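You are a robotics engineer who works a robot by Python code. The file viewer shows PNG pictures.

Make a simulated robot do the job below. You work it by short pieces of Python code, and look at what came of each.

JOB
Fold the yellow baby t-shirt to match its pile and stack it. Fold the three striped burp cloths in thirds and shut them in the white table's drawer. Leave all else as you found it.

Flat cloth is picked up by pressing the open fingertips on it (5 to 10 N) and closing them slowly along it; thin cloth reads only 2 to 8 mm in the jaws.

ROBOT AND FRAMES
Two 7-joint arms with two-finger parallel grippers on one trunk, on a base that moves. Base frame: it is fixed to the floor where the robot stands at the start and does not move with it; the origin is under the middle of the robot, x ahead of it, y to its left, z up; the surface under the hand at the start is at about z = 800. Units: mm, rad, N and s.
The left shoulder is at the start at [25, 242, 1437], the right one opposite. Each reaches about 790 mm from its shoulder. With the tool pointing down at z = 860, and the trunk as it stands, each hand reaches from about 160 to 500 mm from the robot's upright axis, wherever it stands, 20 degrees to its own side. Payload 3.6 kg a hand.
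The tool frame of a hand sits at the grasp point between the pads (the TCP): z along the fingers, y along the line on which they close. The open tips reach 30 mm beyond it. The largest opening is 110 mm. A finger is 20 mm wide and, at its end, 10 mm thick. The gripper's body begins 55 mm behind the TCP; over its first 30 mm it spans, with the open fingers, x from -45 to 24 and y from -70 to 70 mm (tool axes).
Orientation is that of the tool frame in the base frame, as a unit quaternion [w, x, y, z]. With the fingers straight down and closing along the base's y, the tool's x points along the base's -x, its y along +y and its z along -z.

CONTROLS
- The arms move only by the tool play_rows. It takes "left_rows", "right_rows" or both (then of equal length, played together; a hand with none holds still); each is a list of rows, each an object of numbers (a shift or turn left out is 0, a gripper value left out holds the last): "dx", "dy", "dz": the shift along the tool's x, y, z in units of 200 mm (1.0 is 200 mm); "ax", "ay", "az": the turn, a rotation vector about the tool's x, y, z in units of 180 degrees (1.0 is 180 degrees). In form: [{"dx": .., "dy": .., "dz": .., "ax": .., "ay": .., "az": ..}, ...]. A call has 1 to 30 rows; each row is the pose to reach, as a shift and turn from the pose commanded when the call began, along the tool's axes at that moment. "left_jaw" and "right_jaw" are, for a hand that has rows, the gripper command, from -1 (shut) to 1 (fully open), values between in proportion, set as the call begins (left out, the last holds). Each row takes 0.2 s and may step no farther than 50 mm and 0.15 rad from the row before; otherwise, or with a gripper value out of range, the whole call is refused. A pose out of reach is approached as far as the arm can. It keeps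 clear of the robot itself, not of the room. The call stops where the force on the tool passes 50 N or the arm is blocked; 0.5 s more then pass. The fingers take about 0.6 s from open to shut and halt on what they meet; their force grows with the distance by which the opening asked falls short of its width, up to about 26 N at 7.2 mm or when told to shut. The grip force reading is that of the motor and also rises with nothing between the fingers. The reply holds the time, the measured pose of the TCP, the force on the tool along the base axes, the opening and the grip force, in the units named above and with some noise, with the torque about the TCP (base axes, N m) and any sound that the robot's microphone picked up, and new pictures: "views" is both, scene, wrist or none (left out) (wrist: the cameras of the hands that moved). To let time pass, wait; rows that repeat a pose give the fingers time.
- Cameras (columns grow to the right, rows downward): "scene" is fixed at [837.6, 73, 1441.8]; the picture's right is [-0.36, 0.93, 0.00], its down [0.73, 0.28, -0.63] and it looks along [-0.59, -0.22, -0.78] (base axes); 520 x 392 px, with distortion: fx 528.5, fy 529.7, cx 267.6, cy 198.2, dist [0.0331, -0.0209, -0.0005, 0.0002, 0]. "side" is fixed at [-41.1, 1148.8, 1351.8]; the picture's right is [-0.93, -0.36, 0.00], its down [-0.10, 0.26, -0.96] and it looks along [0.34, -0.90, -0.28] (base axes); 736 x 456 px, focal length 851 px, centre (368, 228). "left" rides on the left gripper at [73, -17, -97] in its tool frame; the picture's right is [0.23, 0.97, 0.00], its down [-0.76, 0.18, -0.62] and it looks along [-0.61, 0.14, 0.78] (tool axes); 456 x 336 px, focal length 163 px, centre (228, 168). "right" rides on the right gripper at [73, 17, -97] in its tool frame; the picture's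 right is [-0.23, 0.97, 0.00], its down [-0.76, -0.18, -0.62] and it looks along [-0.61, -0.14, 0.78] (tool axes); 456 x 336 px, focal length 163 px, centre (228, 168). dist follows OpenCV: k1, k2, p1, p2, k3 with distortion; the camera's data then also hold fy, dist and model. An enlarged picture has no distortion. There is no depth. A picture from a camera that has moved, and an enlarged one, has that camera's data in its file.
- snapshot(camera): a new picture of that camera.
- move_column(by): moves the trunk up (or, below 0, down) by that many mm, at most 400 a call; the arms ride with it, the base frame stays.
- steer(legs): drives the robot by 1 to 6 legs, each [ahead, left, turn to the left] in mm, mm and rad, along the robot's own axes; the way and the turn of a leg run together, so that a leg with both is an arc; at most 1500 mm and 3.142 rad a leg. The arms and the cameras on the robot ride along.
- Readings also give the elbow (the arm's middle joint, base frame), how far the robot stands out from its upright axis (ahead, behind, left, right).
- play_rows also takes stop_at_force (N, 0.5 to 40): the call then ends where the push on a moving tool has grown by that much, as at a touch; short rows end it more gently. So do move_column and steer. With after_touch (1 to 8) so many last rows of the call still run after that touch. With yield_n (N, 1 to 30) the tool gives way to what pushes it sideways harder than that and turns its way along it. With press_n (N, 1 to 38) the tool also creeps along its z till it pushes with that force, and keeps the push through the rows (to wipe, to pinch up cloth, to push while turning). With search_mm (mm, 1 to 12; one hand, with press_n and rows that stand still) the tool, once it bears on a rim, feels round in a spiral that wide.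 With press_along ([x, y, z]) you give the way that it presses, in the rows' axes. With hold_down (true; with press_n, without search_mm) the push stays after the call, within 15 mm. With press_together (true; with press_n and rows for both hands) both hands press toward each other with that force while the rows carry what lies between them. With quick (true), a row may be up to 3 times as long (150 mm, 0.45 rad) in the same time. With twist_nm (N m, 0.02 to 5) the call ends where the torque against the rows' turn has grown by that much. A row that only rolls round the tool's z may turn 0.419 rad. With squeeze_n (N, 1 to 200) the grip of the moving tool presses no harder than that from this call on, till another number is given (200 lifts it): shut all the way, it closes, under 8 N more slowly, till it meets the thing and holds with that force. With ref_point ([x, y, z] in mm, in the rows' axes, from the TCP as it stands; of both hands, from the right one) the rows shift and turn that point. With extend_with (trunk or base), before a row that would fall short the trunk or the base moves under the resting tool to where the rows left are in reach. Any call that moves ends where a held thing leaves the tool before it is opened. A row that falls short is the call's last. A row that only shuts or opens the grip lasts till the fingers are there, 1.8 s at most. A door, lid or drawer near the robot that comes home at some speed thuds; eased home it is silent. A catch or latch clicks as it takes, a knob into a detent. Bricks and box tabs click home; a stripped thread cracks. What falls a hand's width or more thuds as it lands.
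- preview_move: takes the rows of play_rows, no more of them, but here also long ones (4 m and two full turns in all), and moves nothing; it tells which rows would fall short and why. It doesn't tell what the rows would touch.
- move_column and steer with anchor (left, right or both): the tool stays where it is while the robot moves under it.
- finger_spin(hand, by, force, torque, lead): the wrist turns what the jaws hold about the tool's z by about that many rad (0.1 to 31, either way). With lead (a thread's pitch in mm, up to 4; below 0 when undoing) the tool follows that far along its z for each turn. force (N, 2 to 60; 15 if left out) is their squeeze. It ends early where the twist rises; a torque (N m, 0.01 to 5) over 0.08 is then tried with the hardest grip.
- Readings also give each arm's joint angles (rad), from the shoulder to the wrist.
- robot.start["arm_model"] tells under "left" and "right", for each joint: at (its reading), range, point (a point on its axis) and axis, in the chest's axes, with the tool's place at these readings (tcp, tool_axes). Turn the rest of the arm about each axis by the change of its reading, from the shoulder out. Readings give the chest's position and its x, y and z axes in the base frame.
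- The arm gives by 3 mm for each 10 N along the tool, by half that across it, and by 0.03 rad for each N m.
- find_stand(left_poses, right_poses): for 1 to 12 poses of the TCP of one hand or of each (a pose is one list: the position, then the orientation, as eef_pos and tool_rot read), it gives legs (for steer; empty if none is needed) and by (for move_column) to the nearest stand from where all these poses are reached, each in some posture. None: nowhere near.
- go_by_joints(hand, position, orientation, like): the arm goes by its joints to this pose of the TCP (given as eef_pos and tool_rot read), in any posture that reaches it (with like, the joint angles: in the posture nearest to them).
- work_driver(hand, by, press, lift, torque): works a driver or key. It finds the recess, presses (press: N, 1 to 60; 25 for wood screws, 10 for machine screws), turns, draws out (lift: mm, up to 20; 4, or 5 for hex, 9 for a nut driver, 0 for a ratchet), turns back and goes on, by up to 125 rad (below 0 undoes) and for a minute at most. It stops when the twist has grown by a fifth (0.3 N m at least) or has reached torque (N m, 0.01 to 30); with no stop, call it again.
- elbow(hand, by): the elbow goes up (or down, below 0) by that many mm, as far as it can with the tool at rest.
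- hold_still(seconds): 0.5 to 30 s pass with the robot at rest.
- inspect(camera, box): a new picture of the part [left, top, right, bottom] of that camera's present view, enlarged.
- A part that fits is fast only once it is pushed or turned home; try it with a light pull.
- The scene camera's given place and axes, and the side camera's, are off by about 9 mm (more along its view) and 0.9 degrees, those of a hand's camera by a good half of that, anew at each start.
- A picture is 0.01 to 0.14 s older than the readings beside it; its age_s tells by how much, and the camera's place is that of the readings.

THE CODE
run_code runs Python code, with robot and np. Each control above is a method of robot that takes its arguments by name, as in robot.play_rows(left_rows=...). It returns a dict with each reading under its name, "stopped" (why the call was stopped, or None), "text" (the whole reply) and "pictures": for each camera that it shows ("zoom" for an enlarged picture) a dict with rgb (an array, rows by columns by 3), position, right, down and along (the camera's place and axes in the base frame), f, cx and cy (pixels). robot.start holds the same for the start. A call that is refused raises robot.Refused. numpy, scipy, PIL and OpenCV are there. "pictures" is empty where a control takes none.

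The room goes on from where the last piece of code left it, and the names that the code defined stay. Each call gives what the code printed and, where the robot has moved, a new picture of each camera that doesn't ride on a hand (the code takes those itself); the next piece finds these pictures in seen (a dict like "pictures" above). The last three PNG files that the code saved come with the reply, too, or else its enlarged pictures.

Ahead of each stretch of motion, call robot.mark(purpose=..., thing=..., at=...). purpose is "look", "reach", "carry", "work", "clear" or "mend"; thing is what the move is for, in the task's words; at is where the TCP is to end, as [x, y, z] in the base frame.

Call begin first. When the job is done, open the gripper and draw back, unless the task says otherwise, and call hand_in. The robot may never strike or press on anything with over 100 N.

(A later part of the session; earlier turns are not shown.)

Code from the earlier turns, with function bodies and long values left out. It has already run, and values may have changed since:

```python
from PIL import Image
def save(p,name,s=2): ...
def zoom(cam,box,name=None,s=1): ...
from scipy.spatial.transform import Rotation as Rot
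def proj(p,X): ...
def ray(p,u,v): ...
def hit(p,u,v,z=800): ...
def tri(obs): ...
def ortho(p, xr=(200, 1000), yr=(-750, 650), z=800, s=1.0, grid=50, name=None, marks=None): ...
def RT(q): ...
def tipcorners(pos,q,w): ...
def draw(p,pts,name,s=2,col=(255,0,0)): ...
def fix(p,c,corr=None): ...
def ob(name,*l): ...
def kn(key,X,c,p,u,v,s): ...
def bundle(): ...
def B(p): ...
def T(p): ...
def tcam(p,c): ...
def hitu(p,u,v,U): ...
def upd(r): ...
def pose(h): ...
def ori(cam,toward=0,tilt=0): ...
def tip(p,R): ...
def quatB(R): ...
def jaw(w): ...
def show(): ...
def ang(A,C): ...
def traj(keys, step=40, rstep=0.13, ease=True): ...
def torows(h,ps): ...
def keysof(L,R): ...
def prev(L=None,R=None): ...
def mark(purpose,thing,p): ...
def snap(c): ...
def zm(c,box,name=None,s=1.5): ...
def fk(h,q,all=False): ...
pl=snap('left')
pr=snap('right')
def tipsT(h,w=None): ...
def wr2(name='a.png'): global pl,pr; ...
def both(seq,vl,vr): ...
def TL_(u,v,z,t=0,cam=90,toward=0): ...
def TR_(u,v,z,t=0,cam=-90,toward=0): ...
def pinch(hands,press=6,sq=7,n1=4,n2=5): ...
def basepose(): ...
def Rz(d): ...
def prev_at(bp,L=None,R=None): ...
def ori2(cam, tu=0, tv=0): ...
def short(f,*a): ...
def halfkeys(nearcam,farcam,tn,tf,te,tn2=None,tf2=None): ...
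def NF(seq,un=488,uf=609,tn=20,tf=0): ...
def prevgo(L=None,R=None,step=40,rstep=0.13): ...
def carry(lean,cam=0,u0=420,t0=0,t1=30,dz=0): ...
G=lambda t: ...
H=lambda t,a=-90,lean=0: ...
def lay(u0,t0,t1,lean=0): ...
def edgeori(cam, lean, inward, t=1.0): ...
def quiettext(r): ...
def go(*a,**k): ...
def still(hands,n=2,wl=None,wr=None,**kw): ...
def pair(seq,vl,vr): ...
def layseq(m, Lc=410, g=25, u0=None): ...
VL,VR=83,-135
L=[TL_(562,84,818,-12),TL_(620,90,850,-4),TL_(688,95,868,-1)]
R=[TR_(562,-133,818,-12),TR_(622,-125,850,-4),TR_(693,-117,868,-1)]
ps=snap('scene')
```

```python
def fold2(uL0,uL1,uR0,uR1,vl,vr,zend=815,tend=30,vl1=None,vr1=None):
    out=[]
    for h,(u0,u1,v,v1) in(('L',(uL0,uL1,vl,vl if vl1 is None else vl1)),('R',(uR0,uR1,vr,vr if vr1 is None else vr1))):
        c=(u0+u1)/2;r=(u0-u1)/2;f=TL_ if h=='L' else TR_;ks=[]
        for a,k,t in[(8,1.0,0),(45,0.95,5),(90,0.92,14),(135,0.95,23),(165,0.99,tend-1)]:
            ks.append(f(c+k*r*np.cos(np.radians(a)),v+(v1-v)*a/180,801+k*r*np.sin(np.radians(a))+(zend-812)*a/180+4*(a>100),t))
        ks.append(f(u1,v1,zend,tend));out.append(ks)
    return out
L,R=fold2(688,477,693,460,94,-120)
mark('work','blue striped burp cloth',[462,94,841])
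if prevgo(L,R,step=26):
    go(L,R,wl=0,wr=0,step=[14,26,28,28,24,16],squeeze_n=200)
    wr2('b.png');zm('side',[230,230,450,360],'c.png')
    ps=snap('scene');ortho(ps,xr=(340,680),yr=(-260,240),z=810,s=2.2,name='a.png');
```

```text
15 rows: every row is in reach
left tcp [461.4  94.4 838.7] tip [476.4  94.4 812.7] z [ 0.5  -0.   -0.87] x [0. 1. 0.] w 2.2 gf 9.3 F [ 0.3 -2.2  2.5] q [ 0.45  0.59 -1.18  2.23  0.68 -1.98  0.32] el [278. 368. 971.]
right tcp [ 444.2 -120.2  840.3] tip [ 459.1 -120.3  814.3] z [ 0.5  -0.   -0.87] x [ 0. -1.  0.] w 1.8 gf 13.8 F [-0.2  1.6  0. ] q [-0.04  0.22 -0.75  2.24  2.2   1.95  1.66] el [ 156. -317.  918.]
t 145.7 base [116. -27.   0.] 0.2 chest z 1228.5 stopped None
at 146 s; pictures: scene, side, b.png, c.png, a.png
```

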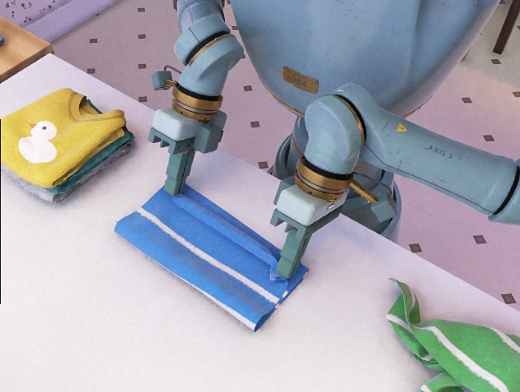

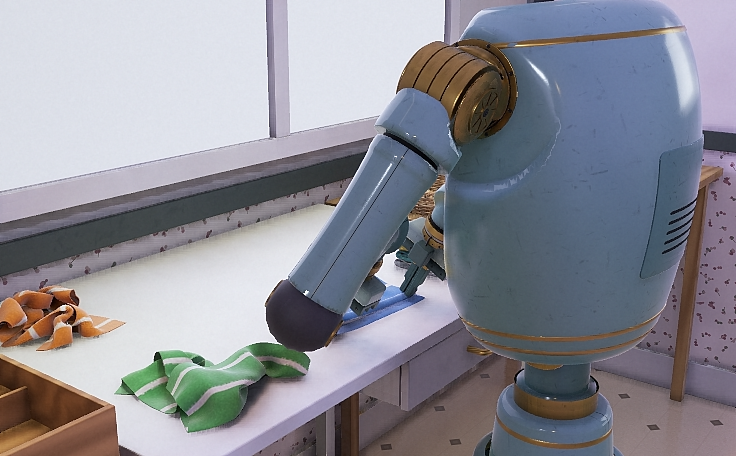

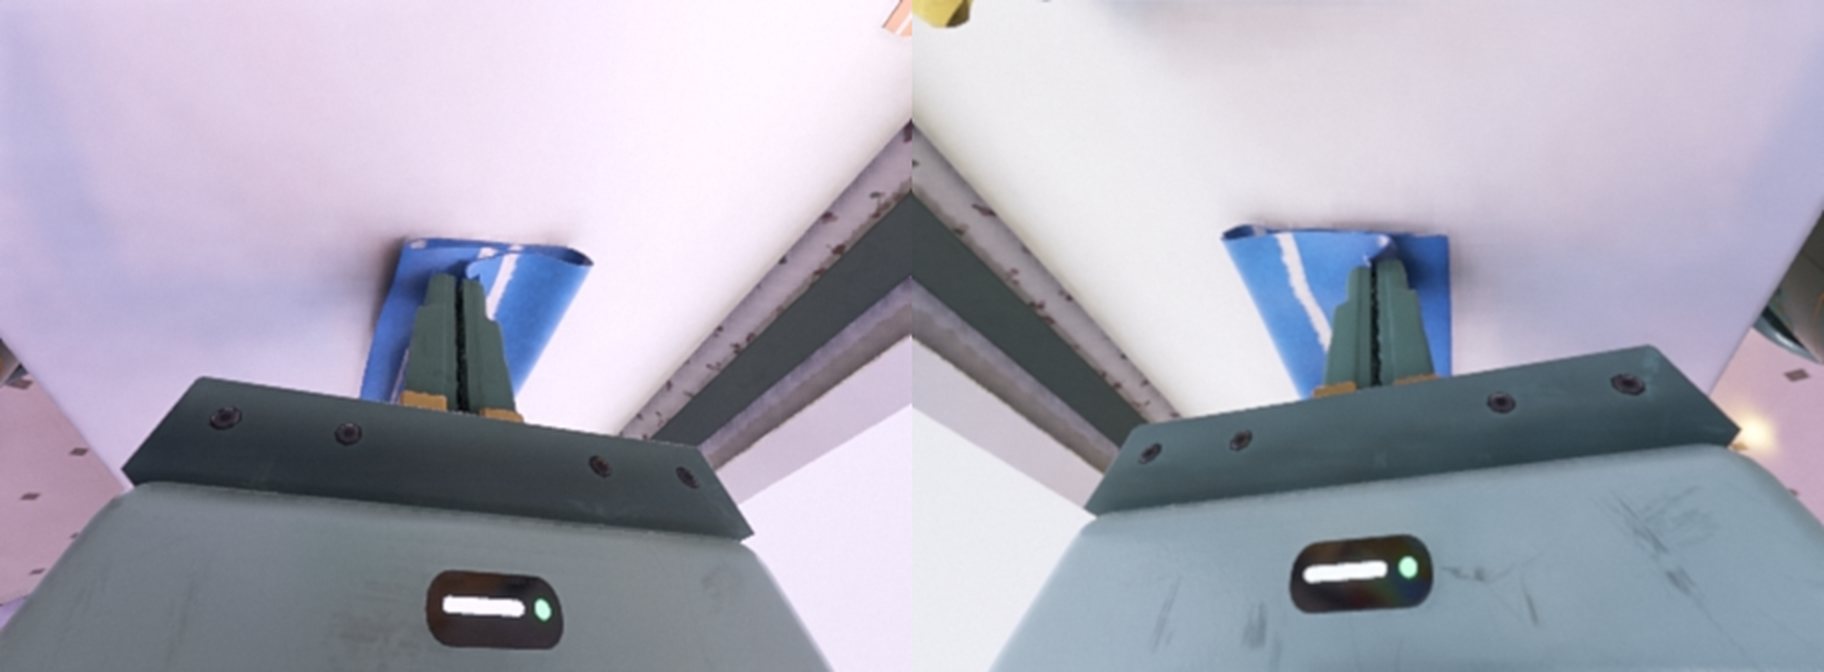

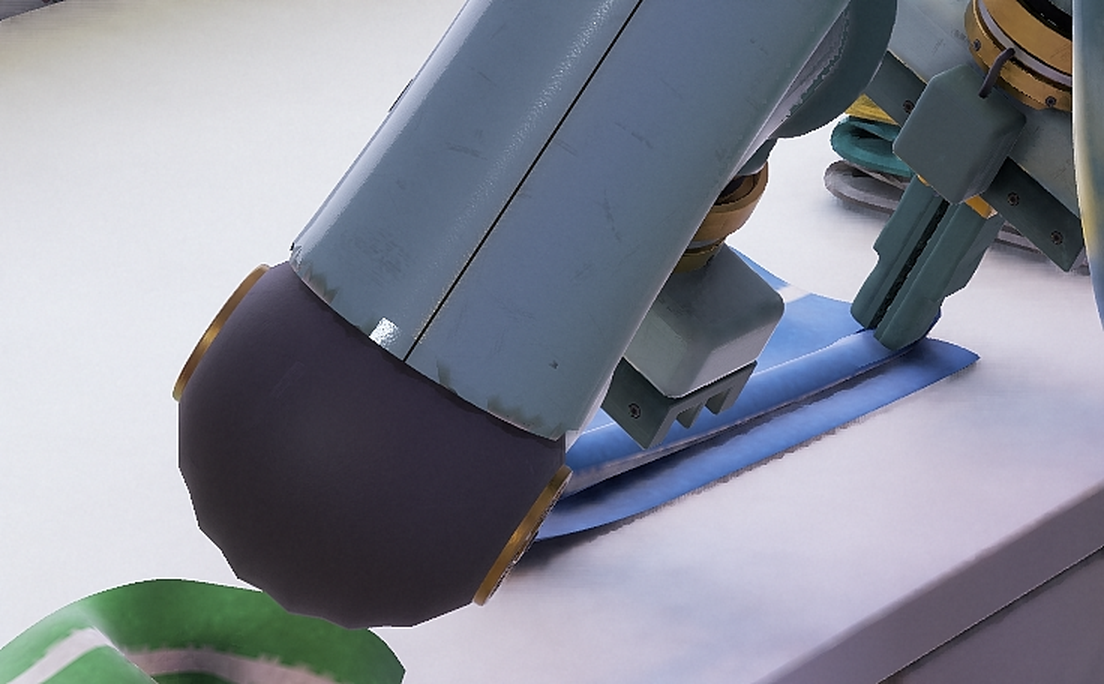

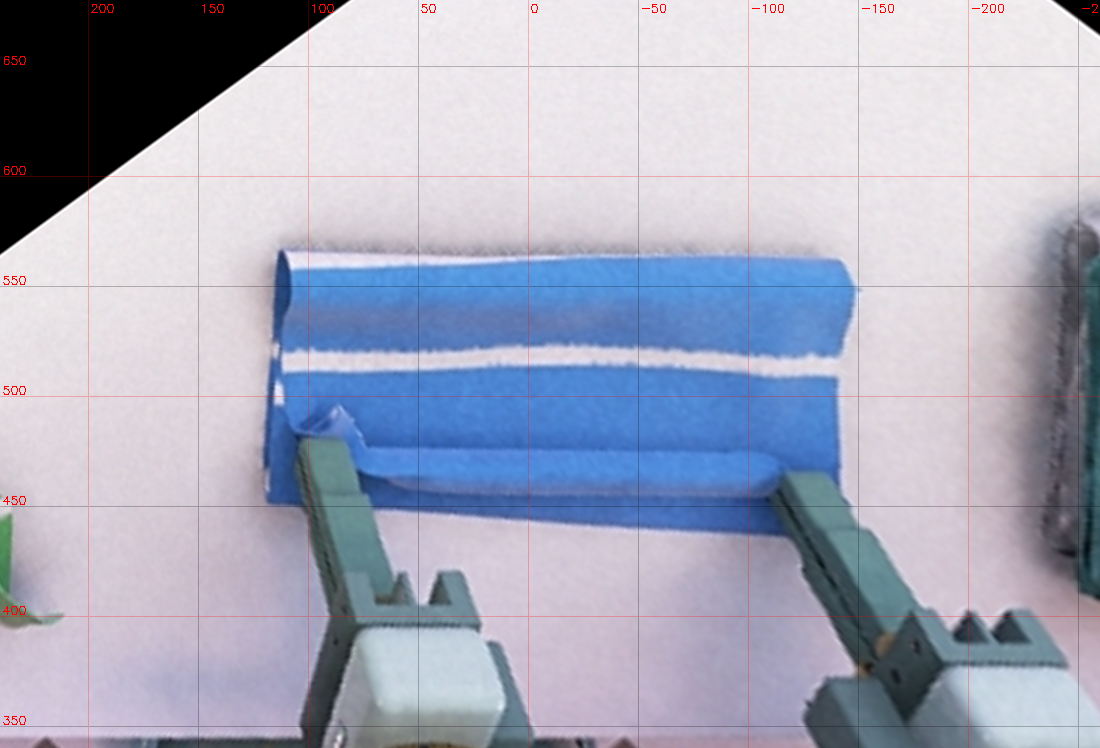

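```python
mark('mend','blue striped burp cloth',[478,94,842])
go([TL_(494,94,845,26),TL_(494,94,816,30)],[TR_(474,-119,845,26),TR_(471,-119,816,30)],step=16)
ps=snap('scene');ortho(ps,xr=(340,680),yr=(-260,240),z=810,s=2.2,name='a.png');wr2('b.png')
```

```text
left tcp [479.6  94.7 840.4] tip [494.7  94.7 814.5] z [ 0.5   0.   -0.86] x [0. 1. 0.] w 2.2 gf 10.1 F [ 0.6 -0.9  0.3] q [ 0.47  0.58 -1.15  2.2   0.7  -1.95  0.28] el [286. 365. 973.]
right tcp [ 456.4 -118.5  843.5] tip [ 471.5 -118.6  817.6] z [ 0.5  -0.   -0.86] x [-0.01 -1.    0.  ] w 1.8 gf 13.8 F [-0.2  1.1 -0.2] q [-0.01  0.2  -0.73  2.22  2.22  1.95  1.64] el [ 164. -311.  917.]
t 147.7 base [116. -27.   0.] 0.3 chest z 1228.8 stopped None
at 148 s; pictures: scene, side, a.png, b.png
```

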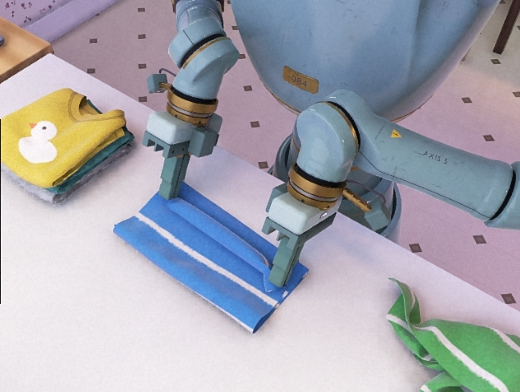

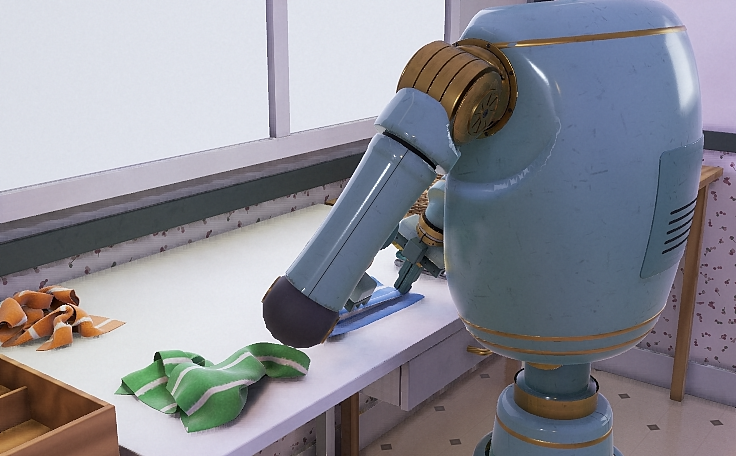

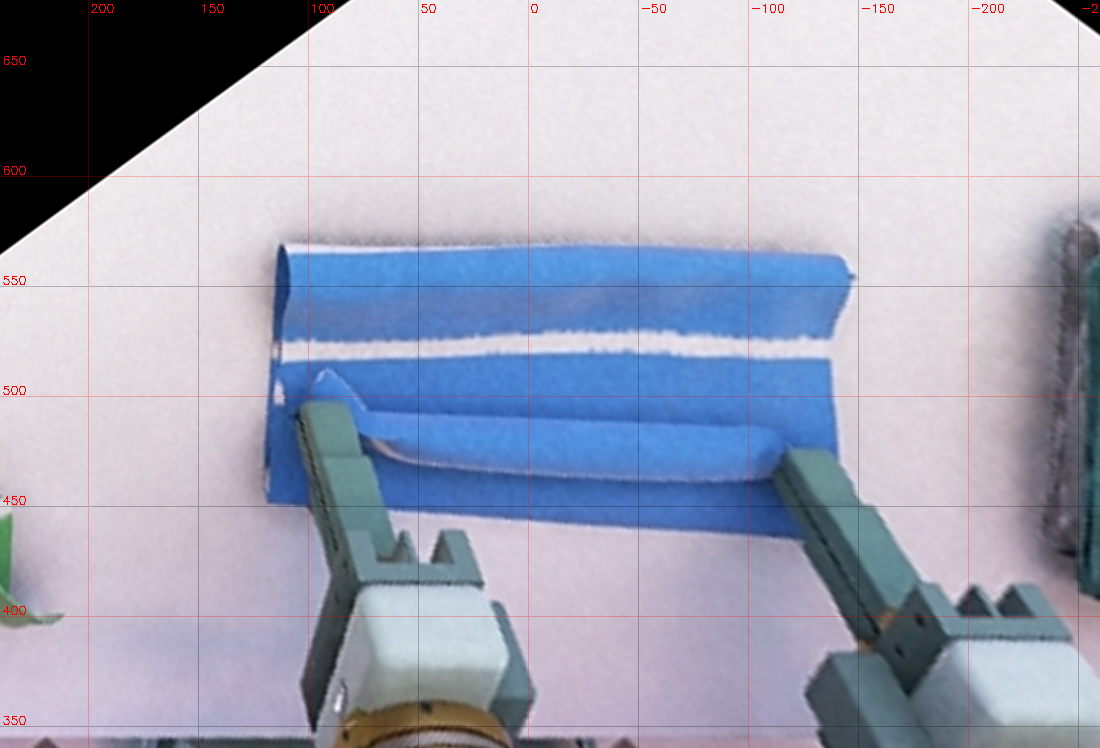

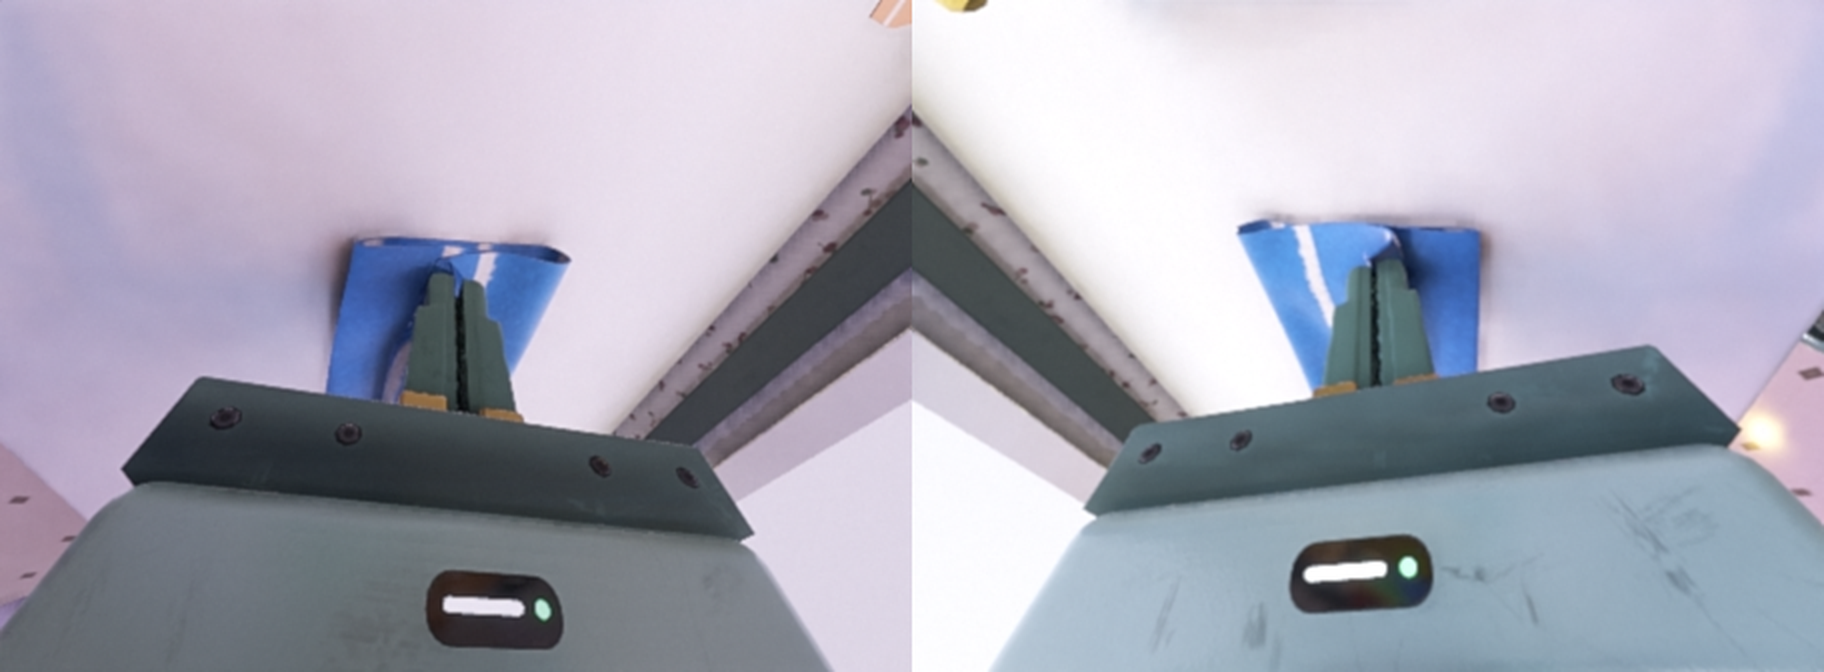

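```python
mark('clear','blue striped burp cloth',[445,94,905])
go([TL_(493,94,819,26),TL_(488,94,819,22)],[TR_(470,-119,819,26),TR_(465,-119,819,22)],wl=26,wr=26,step=5,quiet=True)
go([TL_(455,94,820,16),TL_(436,96,835,12),TL_(436,100,872,10)],[TR_(440,-119,820,16),TR_(424,-120,835,12),TR_(426,-122,872,10)],step=[16,16,22])
ps=snap('scene');ortho(ps,xr=(340,680),yr=(-260,240),z=810,s=2.2,name='a.png');wr2('b.png');zm('scene',[90,160,330,350],'c.png',2);
```

```text
left tcp [431.2 100.2 901.5] tip [436.4 100.2 871.9] z [ 0.17 -0.   -0.99] x [-0.  1. -0.] w 25.9 gf 0.2 F [ 0.1 -0.2 -0.1] q [ 0.64  0.58 -1.08  2.36  1.61 -2.51  0.74] el [328. 366. 996.]
right tcp [ 421.5 -122.1  903.9] tip [ 426.5 -122.2  874.3] z [ 0.17 -0.   -0.99] x [-0. -1.  0.] w 25.9 gf 0.0 F [ 0.   0.3 -0.3] q [ 0.54  0.43 -1.02  2.34  2.36  2.84  1.56] el [ 316. -372.  966.]
t 150.4 base [116. -27.   0.] 0.3 chest z 1229.3 stopped None
at 150 s; pictures: scene, side, a.png, b.png, c.png
```

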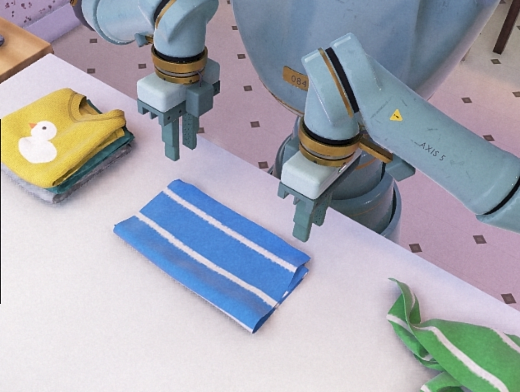

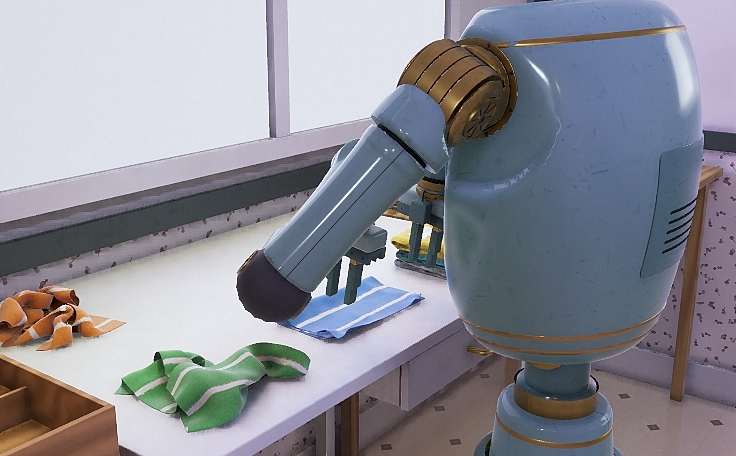

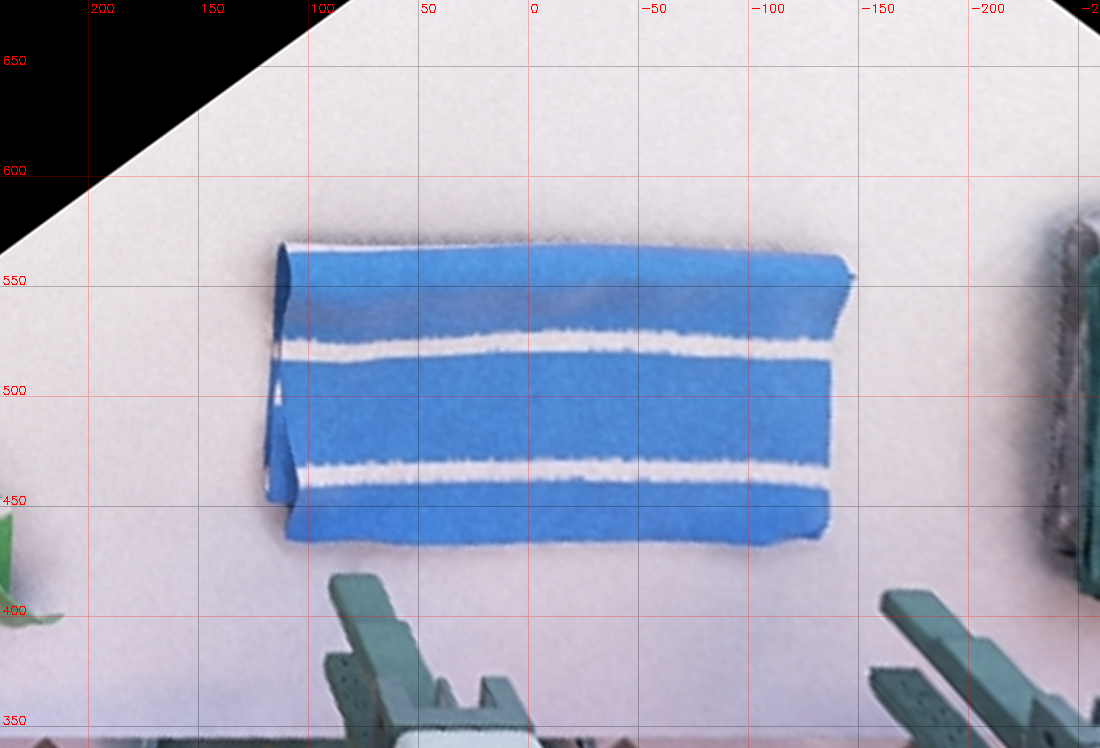

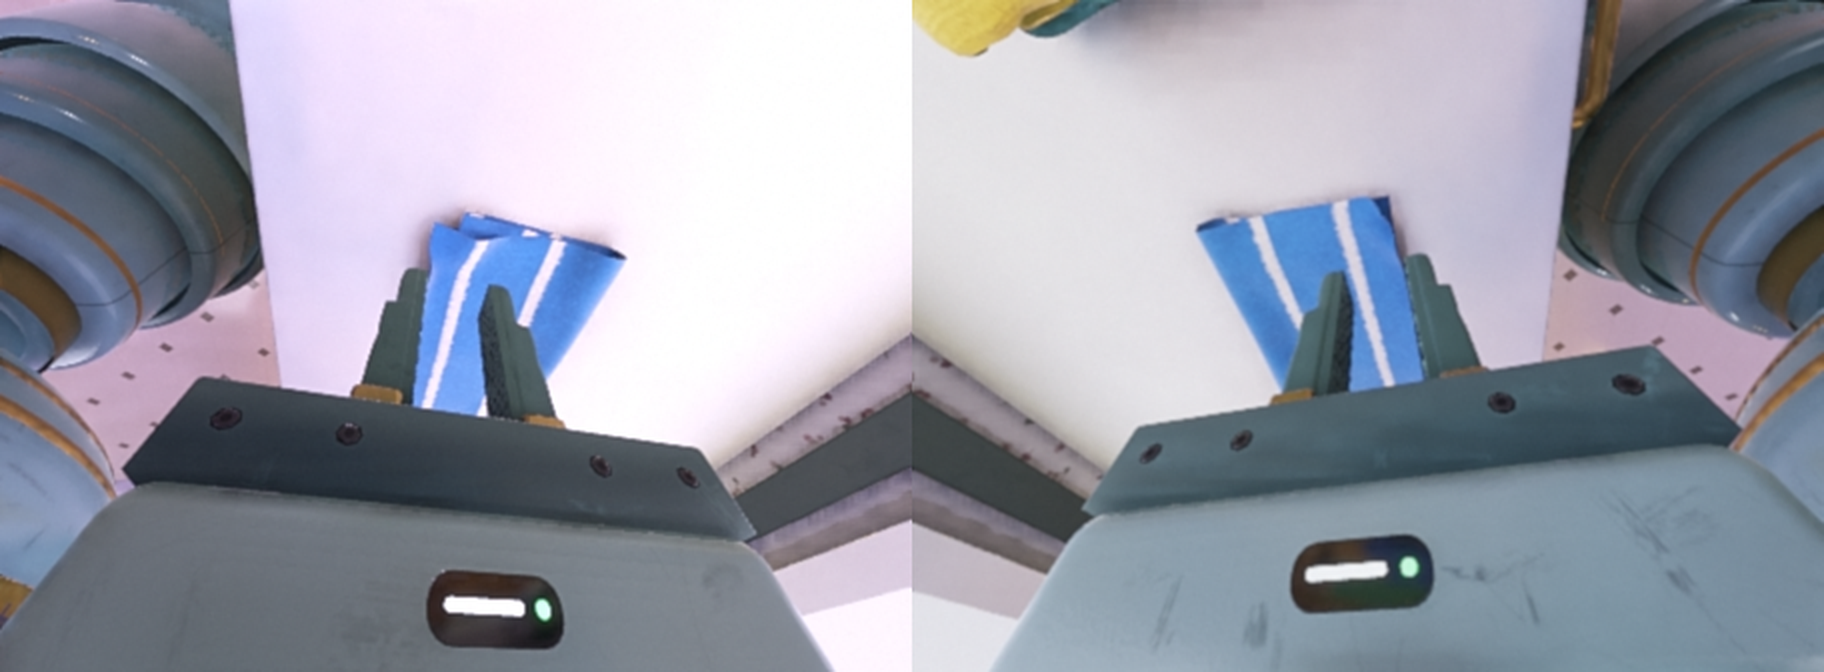

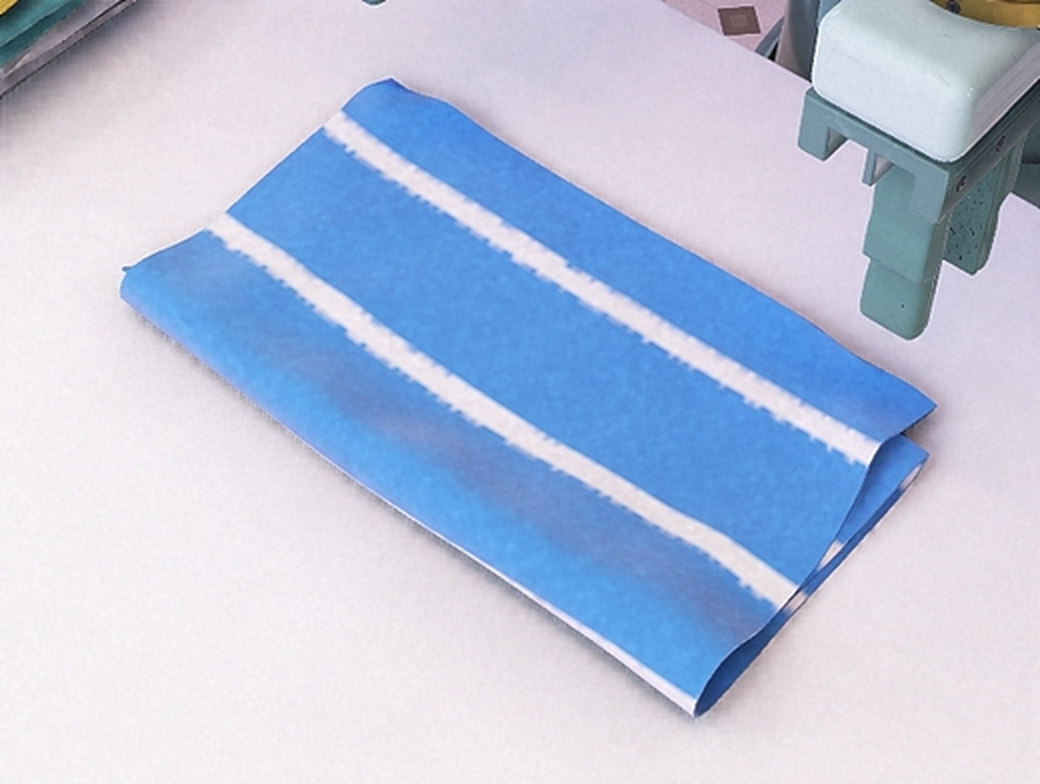

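```python
oH=ori2(-90,30)
def handle(u,v=-200,up=0): return (np.array([u,v,726.])-(8+up)*oH[:,2],oH)
for bp in[(116,215,-30),(116,230,-20),(116,230,-40)]:
    R=[tip((300,-190,830),ori2(-90,25)),handle(303,up=40),handle(303),handle(150),handle(0),handle(0,up=60),tip((150,-170,860),ori2(-90,20)),tip((445,-120,850),ori2(-90,5)),tip((445,-120,803),ori2(-90,5))]
    L=[tip((445,95,870),ori2(90,5))]*8+[tip((445,95,803),ori2(90,5))]
    print(bp,short(prev_at,bp,L,R)[:400])
```

```text
(116, 215, -30) right hand would fall short: row 2, 3, 4, 5, 6, 7, 8 (row 2: the arm would meet the robot's body; short by 57.0 mm and 0.07 rad
(116, 230, -20) right hand would fall short: row 2, 3, 4, 5, 6, 7, 8 (row 2: the arm would meet the robot's body; short by 82.0 mm and 0.087 rad
(116, 230, -40) right hand would fall short: row 2, 3, 4, 5, 6, 7 (row 2: the arm would meet the robot's body; short by 35.0 mm and 0.035 rad
at 150 s; pictures: scene, side
```

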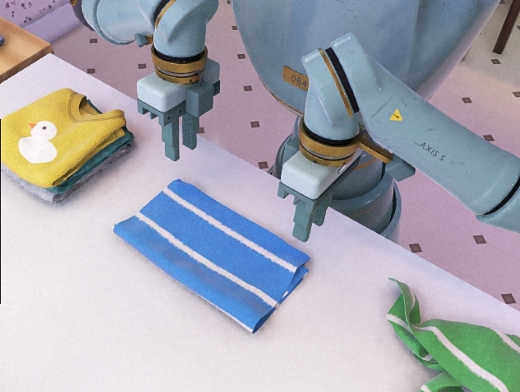

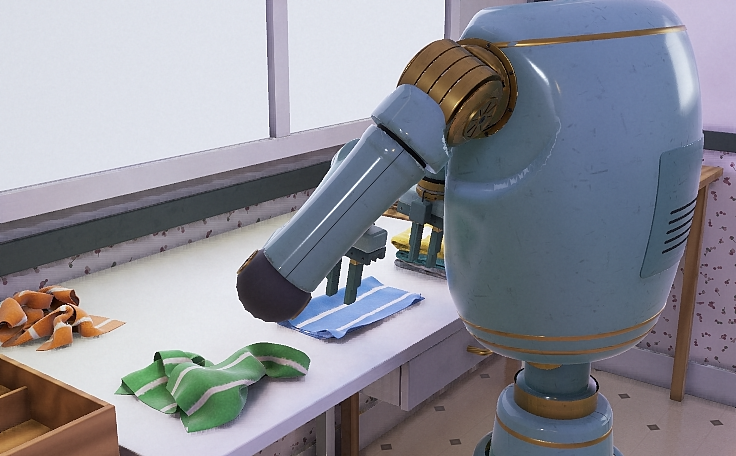

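```python
def hk(o,v=-220,dz=0,uend=20):
    h=lambda u,up=0:(np.array([u,v,726.-dz])-(8+up)*o[:,2],o)
    return [h(303,110),h(303,40),h(303),h(160),h(uend),h(uend,60)]
for bp in[(116,215,-30),(116,230,-55),(116,230,-75),(116,230,-90),(40,215,-45)]:
    for nm,o in[('t30',ori2(-90,30)),('t30 lean',ori2(-90,30,-25))]:
        for dz in(0,80):
            print(bp,nm,dz,short(prev_at,bp,None,hk(o,dz=dz))[:150])
```

```text
(116, 215, -30) t30 0 right hand would fall short: row 1, 2, 3, 4, 5, 6 (row 1: the arm would meet the robot's body; short by 36.0 mm and 0.105 rad
(116, 215, -30) t30 80 right hand would fall short: row 1, 2, 3, 4, 5, 6 (row 1: the arm would meet the robot's body; short by 77.0 mm and 0.175 rad
(116, 215, -30) t30 lean 0 every row is in reach
(116, 215, -30) t30 lean 80 every row is in reach
(116, 230, -55) t30 0 right hand would fall short: row 2, 3, 4, 5, 6 (row 2: the arm would meet the robot's body; short by 44.0 mm and 0.0 rad
(116, 230, -55) t30 80 right hand would fall short: row 1, 2, 3, 4, 5, 6 (row 1: the arm would meet the robot's body; short by 36.0 mm and 0.157 rad
(116, 230, -55) t30 lean 0 right hand would fall short: row 3, 4, 5, 6 (row 3: the arm would meet the robot's body; short by 5.0 mm and 0.0 rad
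(116, 230, -55) t30 lean 80 every row is in reach
(116, 230, -75) t30 0 right hand would fall short: row 1, 2, 3, 4, 5 (row 1: the arm would meet the robot's body; short by 13.0 mm and 0.087 rad
(116, 230, -75) t30 80 right hand would fall short: row 1, 2, 3, 4, 5, 6 (row 1: the arm would meet the robot's body; short by 54.0 mm and 0.297 rad
(116, 230, -75) t30 lean 0 right hand would fall short: row 2, 3, 4, 5, 6 (row 2: the arm would meet the robot's body; short by 15.0 mm and 0.0 rad
(116, 230, -75) t30 lean 80 right hand would fall short: row 1, 2, 3, 4, 5, 6 (row 1: the arm would meet the robot's body; short by 9.0 mm and 0.052 rad
(116, 230, -90) t30 0 right hand would fall short: row 1, 2, 3, 4, 5, 6 (row 1: the arm would meet the robot's body; short by 62.0 mm and 0.367 rad
(116, 230, -90) t30 80 right hand would fall short: row 1, 2, 3, 4, 5, 6 (row 1: the arm would meet the robot's body; short by 95.0 mm and 0.489 rad
(116, 230, -90) t30 lean 0 right hand would fall short: row 1, 2, 3, 4, 5, 6 (row 1: the arm would meet the robot's body; short by 9.0 mm and 0.052 rad
(116, 230, -90) t30 lean 80 right hand would fall short: row 1, 2, 3, 4, 5, 6 (row 1: the arm would meet the robot's body; short by 34.0 mm and 0.192 rad
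(40, 215, -45) t30 0 right hand would fall short: row 2, 3, 4, 5, 6 (row 2: the arm would meet the robot's body; short by 44.0 mm and 0.0 rad
(40, 215, -45) t30 80 right hand would fall short: row 1, 2, 3, 4, 5, 6 (row 1: the arm would meet the robot's body; short by 31.0 mm and 0.122 rad
(40, 215, -45) t30 lean 0 every row is in reach
(40, 215, -45) t30 lean 80 every row is in reach
at 150 s; pictures: scene, side
```

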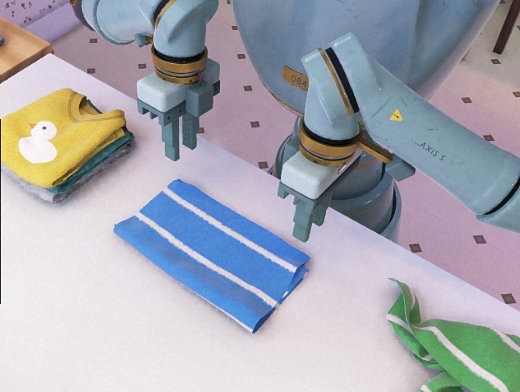

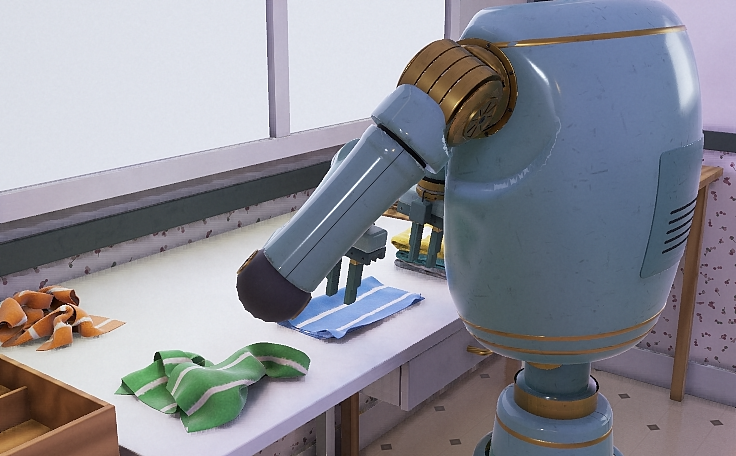

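```python
def ori3(cam,lean,tu): return Rot.from_euler('y',-tu,degrees=True).as_matrix()@ori(cam,cam,lean)
for bp in[(116,215,-30),(116,215,-20),(90,215,-35),(116,200,-30)]:
    for lean,tu in[(25,30),(30,25),(35,30)]:
        o=ori3(-90,lean,tu)
        R=hk(o,uend=0)+[tip((150,-170,860),ori3(-90,20,20)),tip((445,-120,850),ori3(-90,10,5)),tip((445,-120,803),ori3(-90,10,5))]
        L=[tip((445,125,880),ori2(90,5))]*8+[tip((445,95,803),ori2(90,5))]
        print(bp,lean,tu,short(prev_at,bp,L,R)[:200])
```

```text
(116, 215, -30) 25 30 right hand would fall short: row 6, 7, 8, 9 (row 6: joint 1, 7 at its end (1 is at the shoulder); short by 31.0 mm and 0.0 rad
(116, 215, -30) 30 25 right hand would fall short: row 7, 8, 9 (row 7: joint 4 at its end (1 is at the shoulder); short by 87.0 mm and 0.087 rad
(116, 215, -30) 35 30 right hand would fall short: row 7, 8, 9 (row 7: joint 4 at its end (1 is at the shoulder); short by 82.0 mm and 0.14 rad
(116, 215, -20) 25 30 right hand would fall short: row 5, 6, 7, 8, 9 (row 5: joint 1, 7 at its end (1 is at the shoulder); short by 35.0 mm and 0.0 rad
(116, 215, -20) 30 25 right hand would fall short: row 7, 8, 9 (row 7: joint 4 at its end (1 is at the shoulder); short by 75.0 mm and 0.07 rad
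(116, 215, -20) 35 30 right hand would fall short: row 5, 7, 8, 9 (row 5: joint 7 at its end (1 is at the shoulder); short by 6.0 mm and 0.0 rad
(90, 215, -35) 25 30 right hand would fall short: row 7, 8 (row 7: joint 4 at its end (1 is at the shoulder); short by 89.0 mm and 0.087 rad
(90, 215, -35) 30 25 right hand would fall short: row 7, 8 (row 7: joint 4 at its end (1 is at the shoulder); short by 92.0 mm and 0.087 rad
(90, 215, -35) 35 30 right hand would fall short: row 7, 8 (row 7: joint 4 at its end (1 is at the shoulder); short by 87.0 mm and 0.122 rad
(116, 200, -30) 25 30 right hand would fall short: row 7, 8, 9 (row 7: joint 4 at its end (1 is at the shoulder); short by 89.0 mm and 0.087 rad
(116, 200, -30) 30 25 right hand would fall short: row 7, 8, 9 (row 7: joint 4 at its end (1 is at the shoulder); short by 92.0 mm and 0.087 rad
(116, 200, -30) 35 30 right hand would fall short: row 7, 8, 9 (row 7: joint 4 at its end (1 is at the shoulder); short by 86.0 mm and 0.122 rad
at 150 s; pictures: scene, side
```

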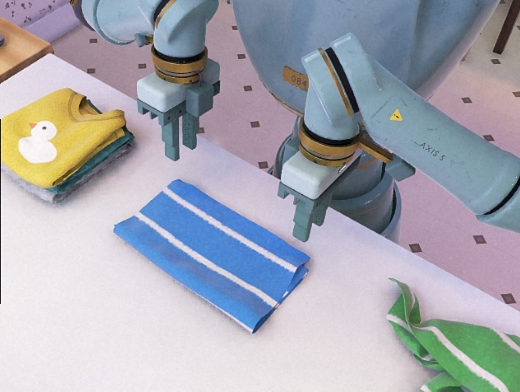

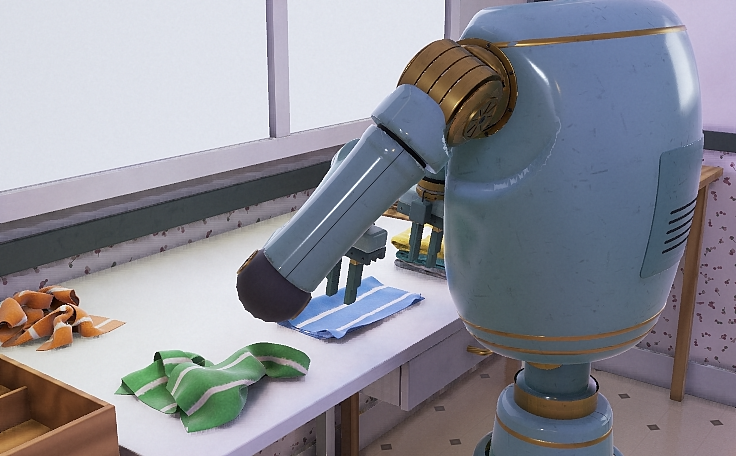

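```python
def hk(o,v=-220,uend=20,d=13):
    h=lambda u,up=0:(np.array([u,v,726.])-(d+up)*o[:,2],o)
    return [h(303,100),h(303,40),h(303),h(160),h(uend),h(uend,40)]
for bp in[(116,215,-30),(100,215,-35),(100,215,-42)]:
    for lean,tu in[(25,40),(30,40),(30,36)]:
        o=ori3(-90,lean,tu)
        R=hk(o,uend=10)+[tip((20,-330,800),ori3(-90,15,15)),tip((280,-300,830),ori3(-90,10,10)),tip((445,-140,850),ori3(-90,10,5)),tip((445,-120,803),ori3(-90,10,5))]
        L=[tip((445,125,880),ori2(90,5))]*9+[tip((445,95,803),ori2(90,5))]
        print(bp,lean,tu,short(prev_at,bp,L,R)[:200])
```

```text
(116, 215, -30) 25 40 right hand would fall short: row 7, 8, 9, 10 (row 7: joint 1, 7 at its end (1 is at the shoulder); short by 130.0 mm and 0.419 rad
(116, 215, -30) 30 40 right hand would fall short: row 7, 8, 9, 10 (row 7: joint 1, 7 at its end (1 is at the shoulder); short by 130.0 mm and 0.454 rad
(116, 215, -30) 30 36 right hand would fall short: row 7, 8, 9, 10 (row 7: joint 1, 7 at its end (1 is at the shoulder); short by 143.0 mm and 0.454 rad
(100, 215, -35) 25 40 right hand would fall short: row 7, 8, 9, 10 (row 7: joint 1, 5 at its end (1 is at the shoulder); short by 121.0 mm and 0.401 rad
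(100, 215, -35) 30 40 right hand would fall short: row 7, 8, 9, 10 (row 7: joint 1, 5 at its end (1 is at the shoulder); short by 99.0 mm and 0.349 rad
(100, 215, -35) 30 36 right hand would fall short: row 8, 9, 10 (row 8: joint 5, 7 at its end (1 is at the shoulder); short by 197.0 mm and 0.105 rad
(100, 215, -42) 25 40 right hand would fall short: row 8, 9, 10 (row 8: joint 5, 7 at its end (1 is at the shoulder); short by 228.0 mm and 0.122 rad
(100, 215, -42) 30 40 right hand would fall short: row 8, 9, 10 (row 8: joint 5, 7 at its end (1 is at the shoulder); short by 228.0 mm and 0.122 rad
(100, 215, -42) 30 36 right hand would fall short: row 8, 9, 10 (row 8: joint 5, 7 at its end (1 is at the shoulder); short by 228.0 mm and 0.122 rad
at 150 s; pictures: scene, side
```

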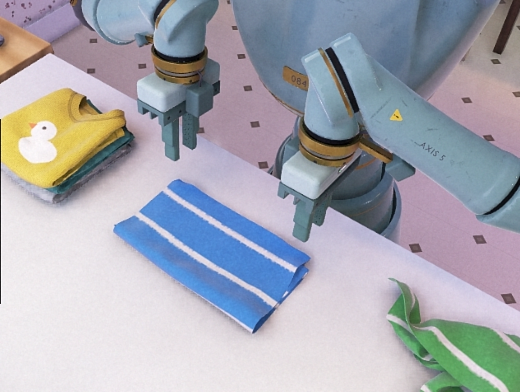

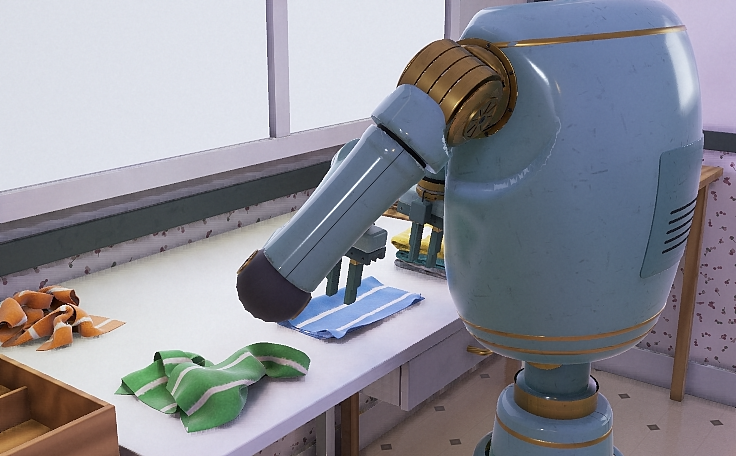

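```python
for bp in[(116,215,-30),(100,215,-35),(70,215,-35)]:
    for lean,tu in[(30,40)]:
        o=ori3(-90,lean,tu)
        k=hk(o,uend=10)
        R=k+[(k[3][0]-40*o[:,2],o),tip((320,-210,760),ori3(-90,22,28)),tip((445,-130,760),ori3(-90,10,5)),tip((445,-120,713),ori3(-90,10,5))]
        L=[tip((445,125,880),ori2(90,5))]*9+[tip((445,95,713),ori2(90,5))]
        print(bp,lean,tu,short(prev_at,bp,L,R)[:300])
```

```text
(116, 215, -30) 30 40 every row is in reach
(100, 215, -35) 30 40 every row is in reach
(70, 215, -35) 30 40 every row is in reach
at 150 s; pictures: scene, side
```

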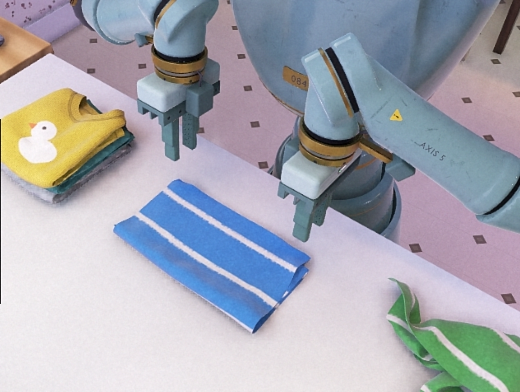

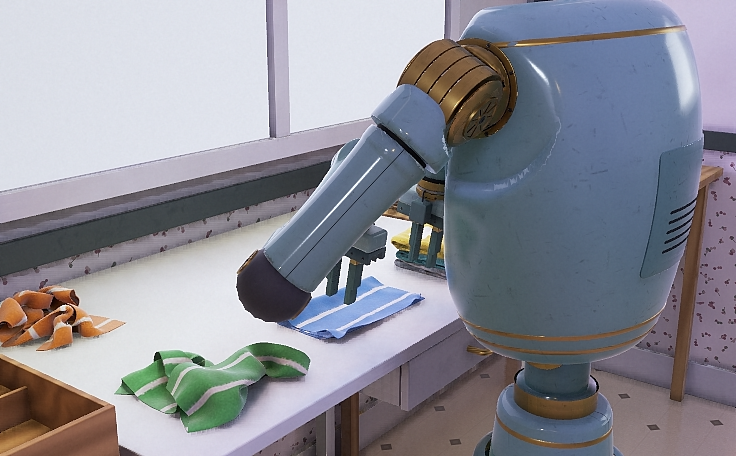

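```python
def leg(frm,to):
    dth=np.radians(to[2]-frm[2]);d=Rz(-frm[2]-np.degrees(dth)/2)@np.array([to[0]-frm[0],to[1]-frm[1],0.])
    k=1 if abs(dth)<1e-3 else (dth/2)/np.sin(dth/2)
    return [float(d[0]*k),float(d[1]*k),float(dth)]
def drive(*tos,**kw):
    f=basepose();legs=[]
    for t in tos:legs.append(leg(f,t));f=t
    r=upd(robot.steer(legs=legs,**kw));e=quiettext(r)
    if e:print(e)
    show();return r
mark('reach','drawer handle',[270,-200,760])
drive((85,215,-35))
oH=ori3(-90,30,40)
hH=lambda u,up=0,v=-220:(np.array([u,v,726.])-(13+up)*oH[:,2],oH)
R=[tip((300,-130,850),ori3(-90,18,25)),hH(303,62)]
if prevgo(None,R):
    go(None,R,wr=32,step=32)
    wr2('b.png');zm('side',[380,270,600,420],'c.png')
```

```text
left tcp [418.2 144.7 901.3] tip [422.4 141.8 871.7] z [ 0.14 -0.1  -0.99] x [ 0.57  0.82 -0.  ] w 25.9 gf 0.1 F [ 0.2 -0.   0.2] q [ 0.64  0.58 -1.08  2.35  1.61 -2.5   0.74] el [484. 421. 996.]
right tcp [283.1 -32.  903.8] tip [287.2 -34.9 874.2] z [ 0.14 -0.1  -0.99] x [-0.57 -0.82 -0.  ] w 25.9 gf 0.1 F [ 0.1  0.1 -0.2] q [ 0.54  0.42 -1.02  2.34  2.37  2.84  1.56] el [  54. -178.  966.]
t 152.7 base [ 90. 219.   0.] -34.7 chest z 1229.3 stopped None
10 rows: every row is in reach
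left tcp [418.1 145.2 901.4] tip [422.3 142.3 871.8] z [ 0.14 -0.1  -0.99] x [ 0.57  0.82 -0.  ] w 25.9 gf 0.0 F [ 0.2 -0.4  0.3] q [ 0.64  0.58 -1.08  2.35  1.61 -2.51  0.74] el [485. 421. 996.]
right tcp [ 261.  -182.5  776.1] tip [ 277.8 -197.4  756.2] z [ 0.56 -0.5  -0.66] x [-0.32 -0.87  0.38] w 31.7 gf 0.0 F [-0.4  1.2  0. ] q [-0.07  0.67 -0.72  2.03  2.35  1.21  1.96] el [-121. -145.  971.]
t 155.1 base [ 90. 219.   0.] -34.7 chest z 1229.2 stopped None
at 155 s; pictures: scene, side, b.png, c.png
```

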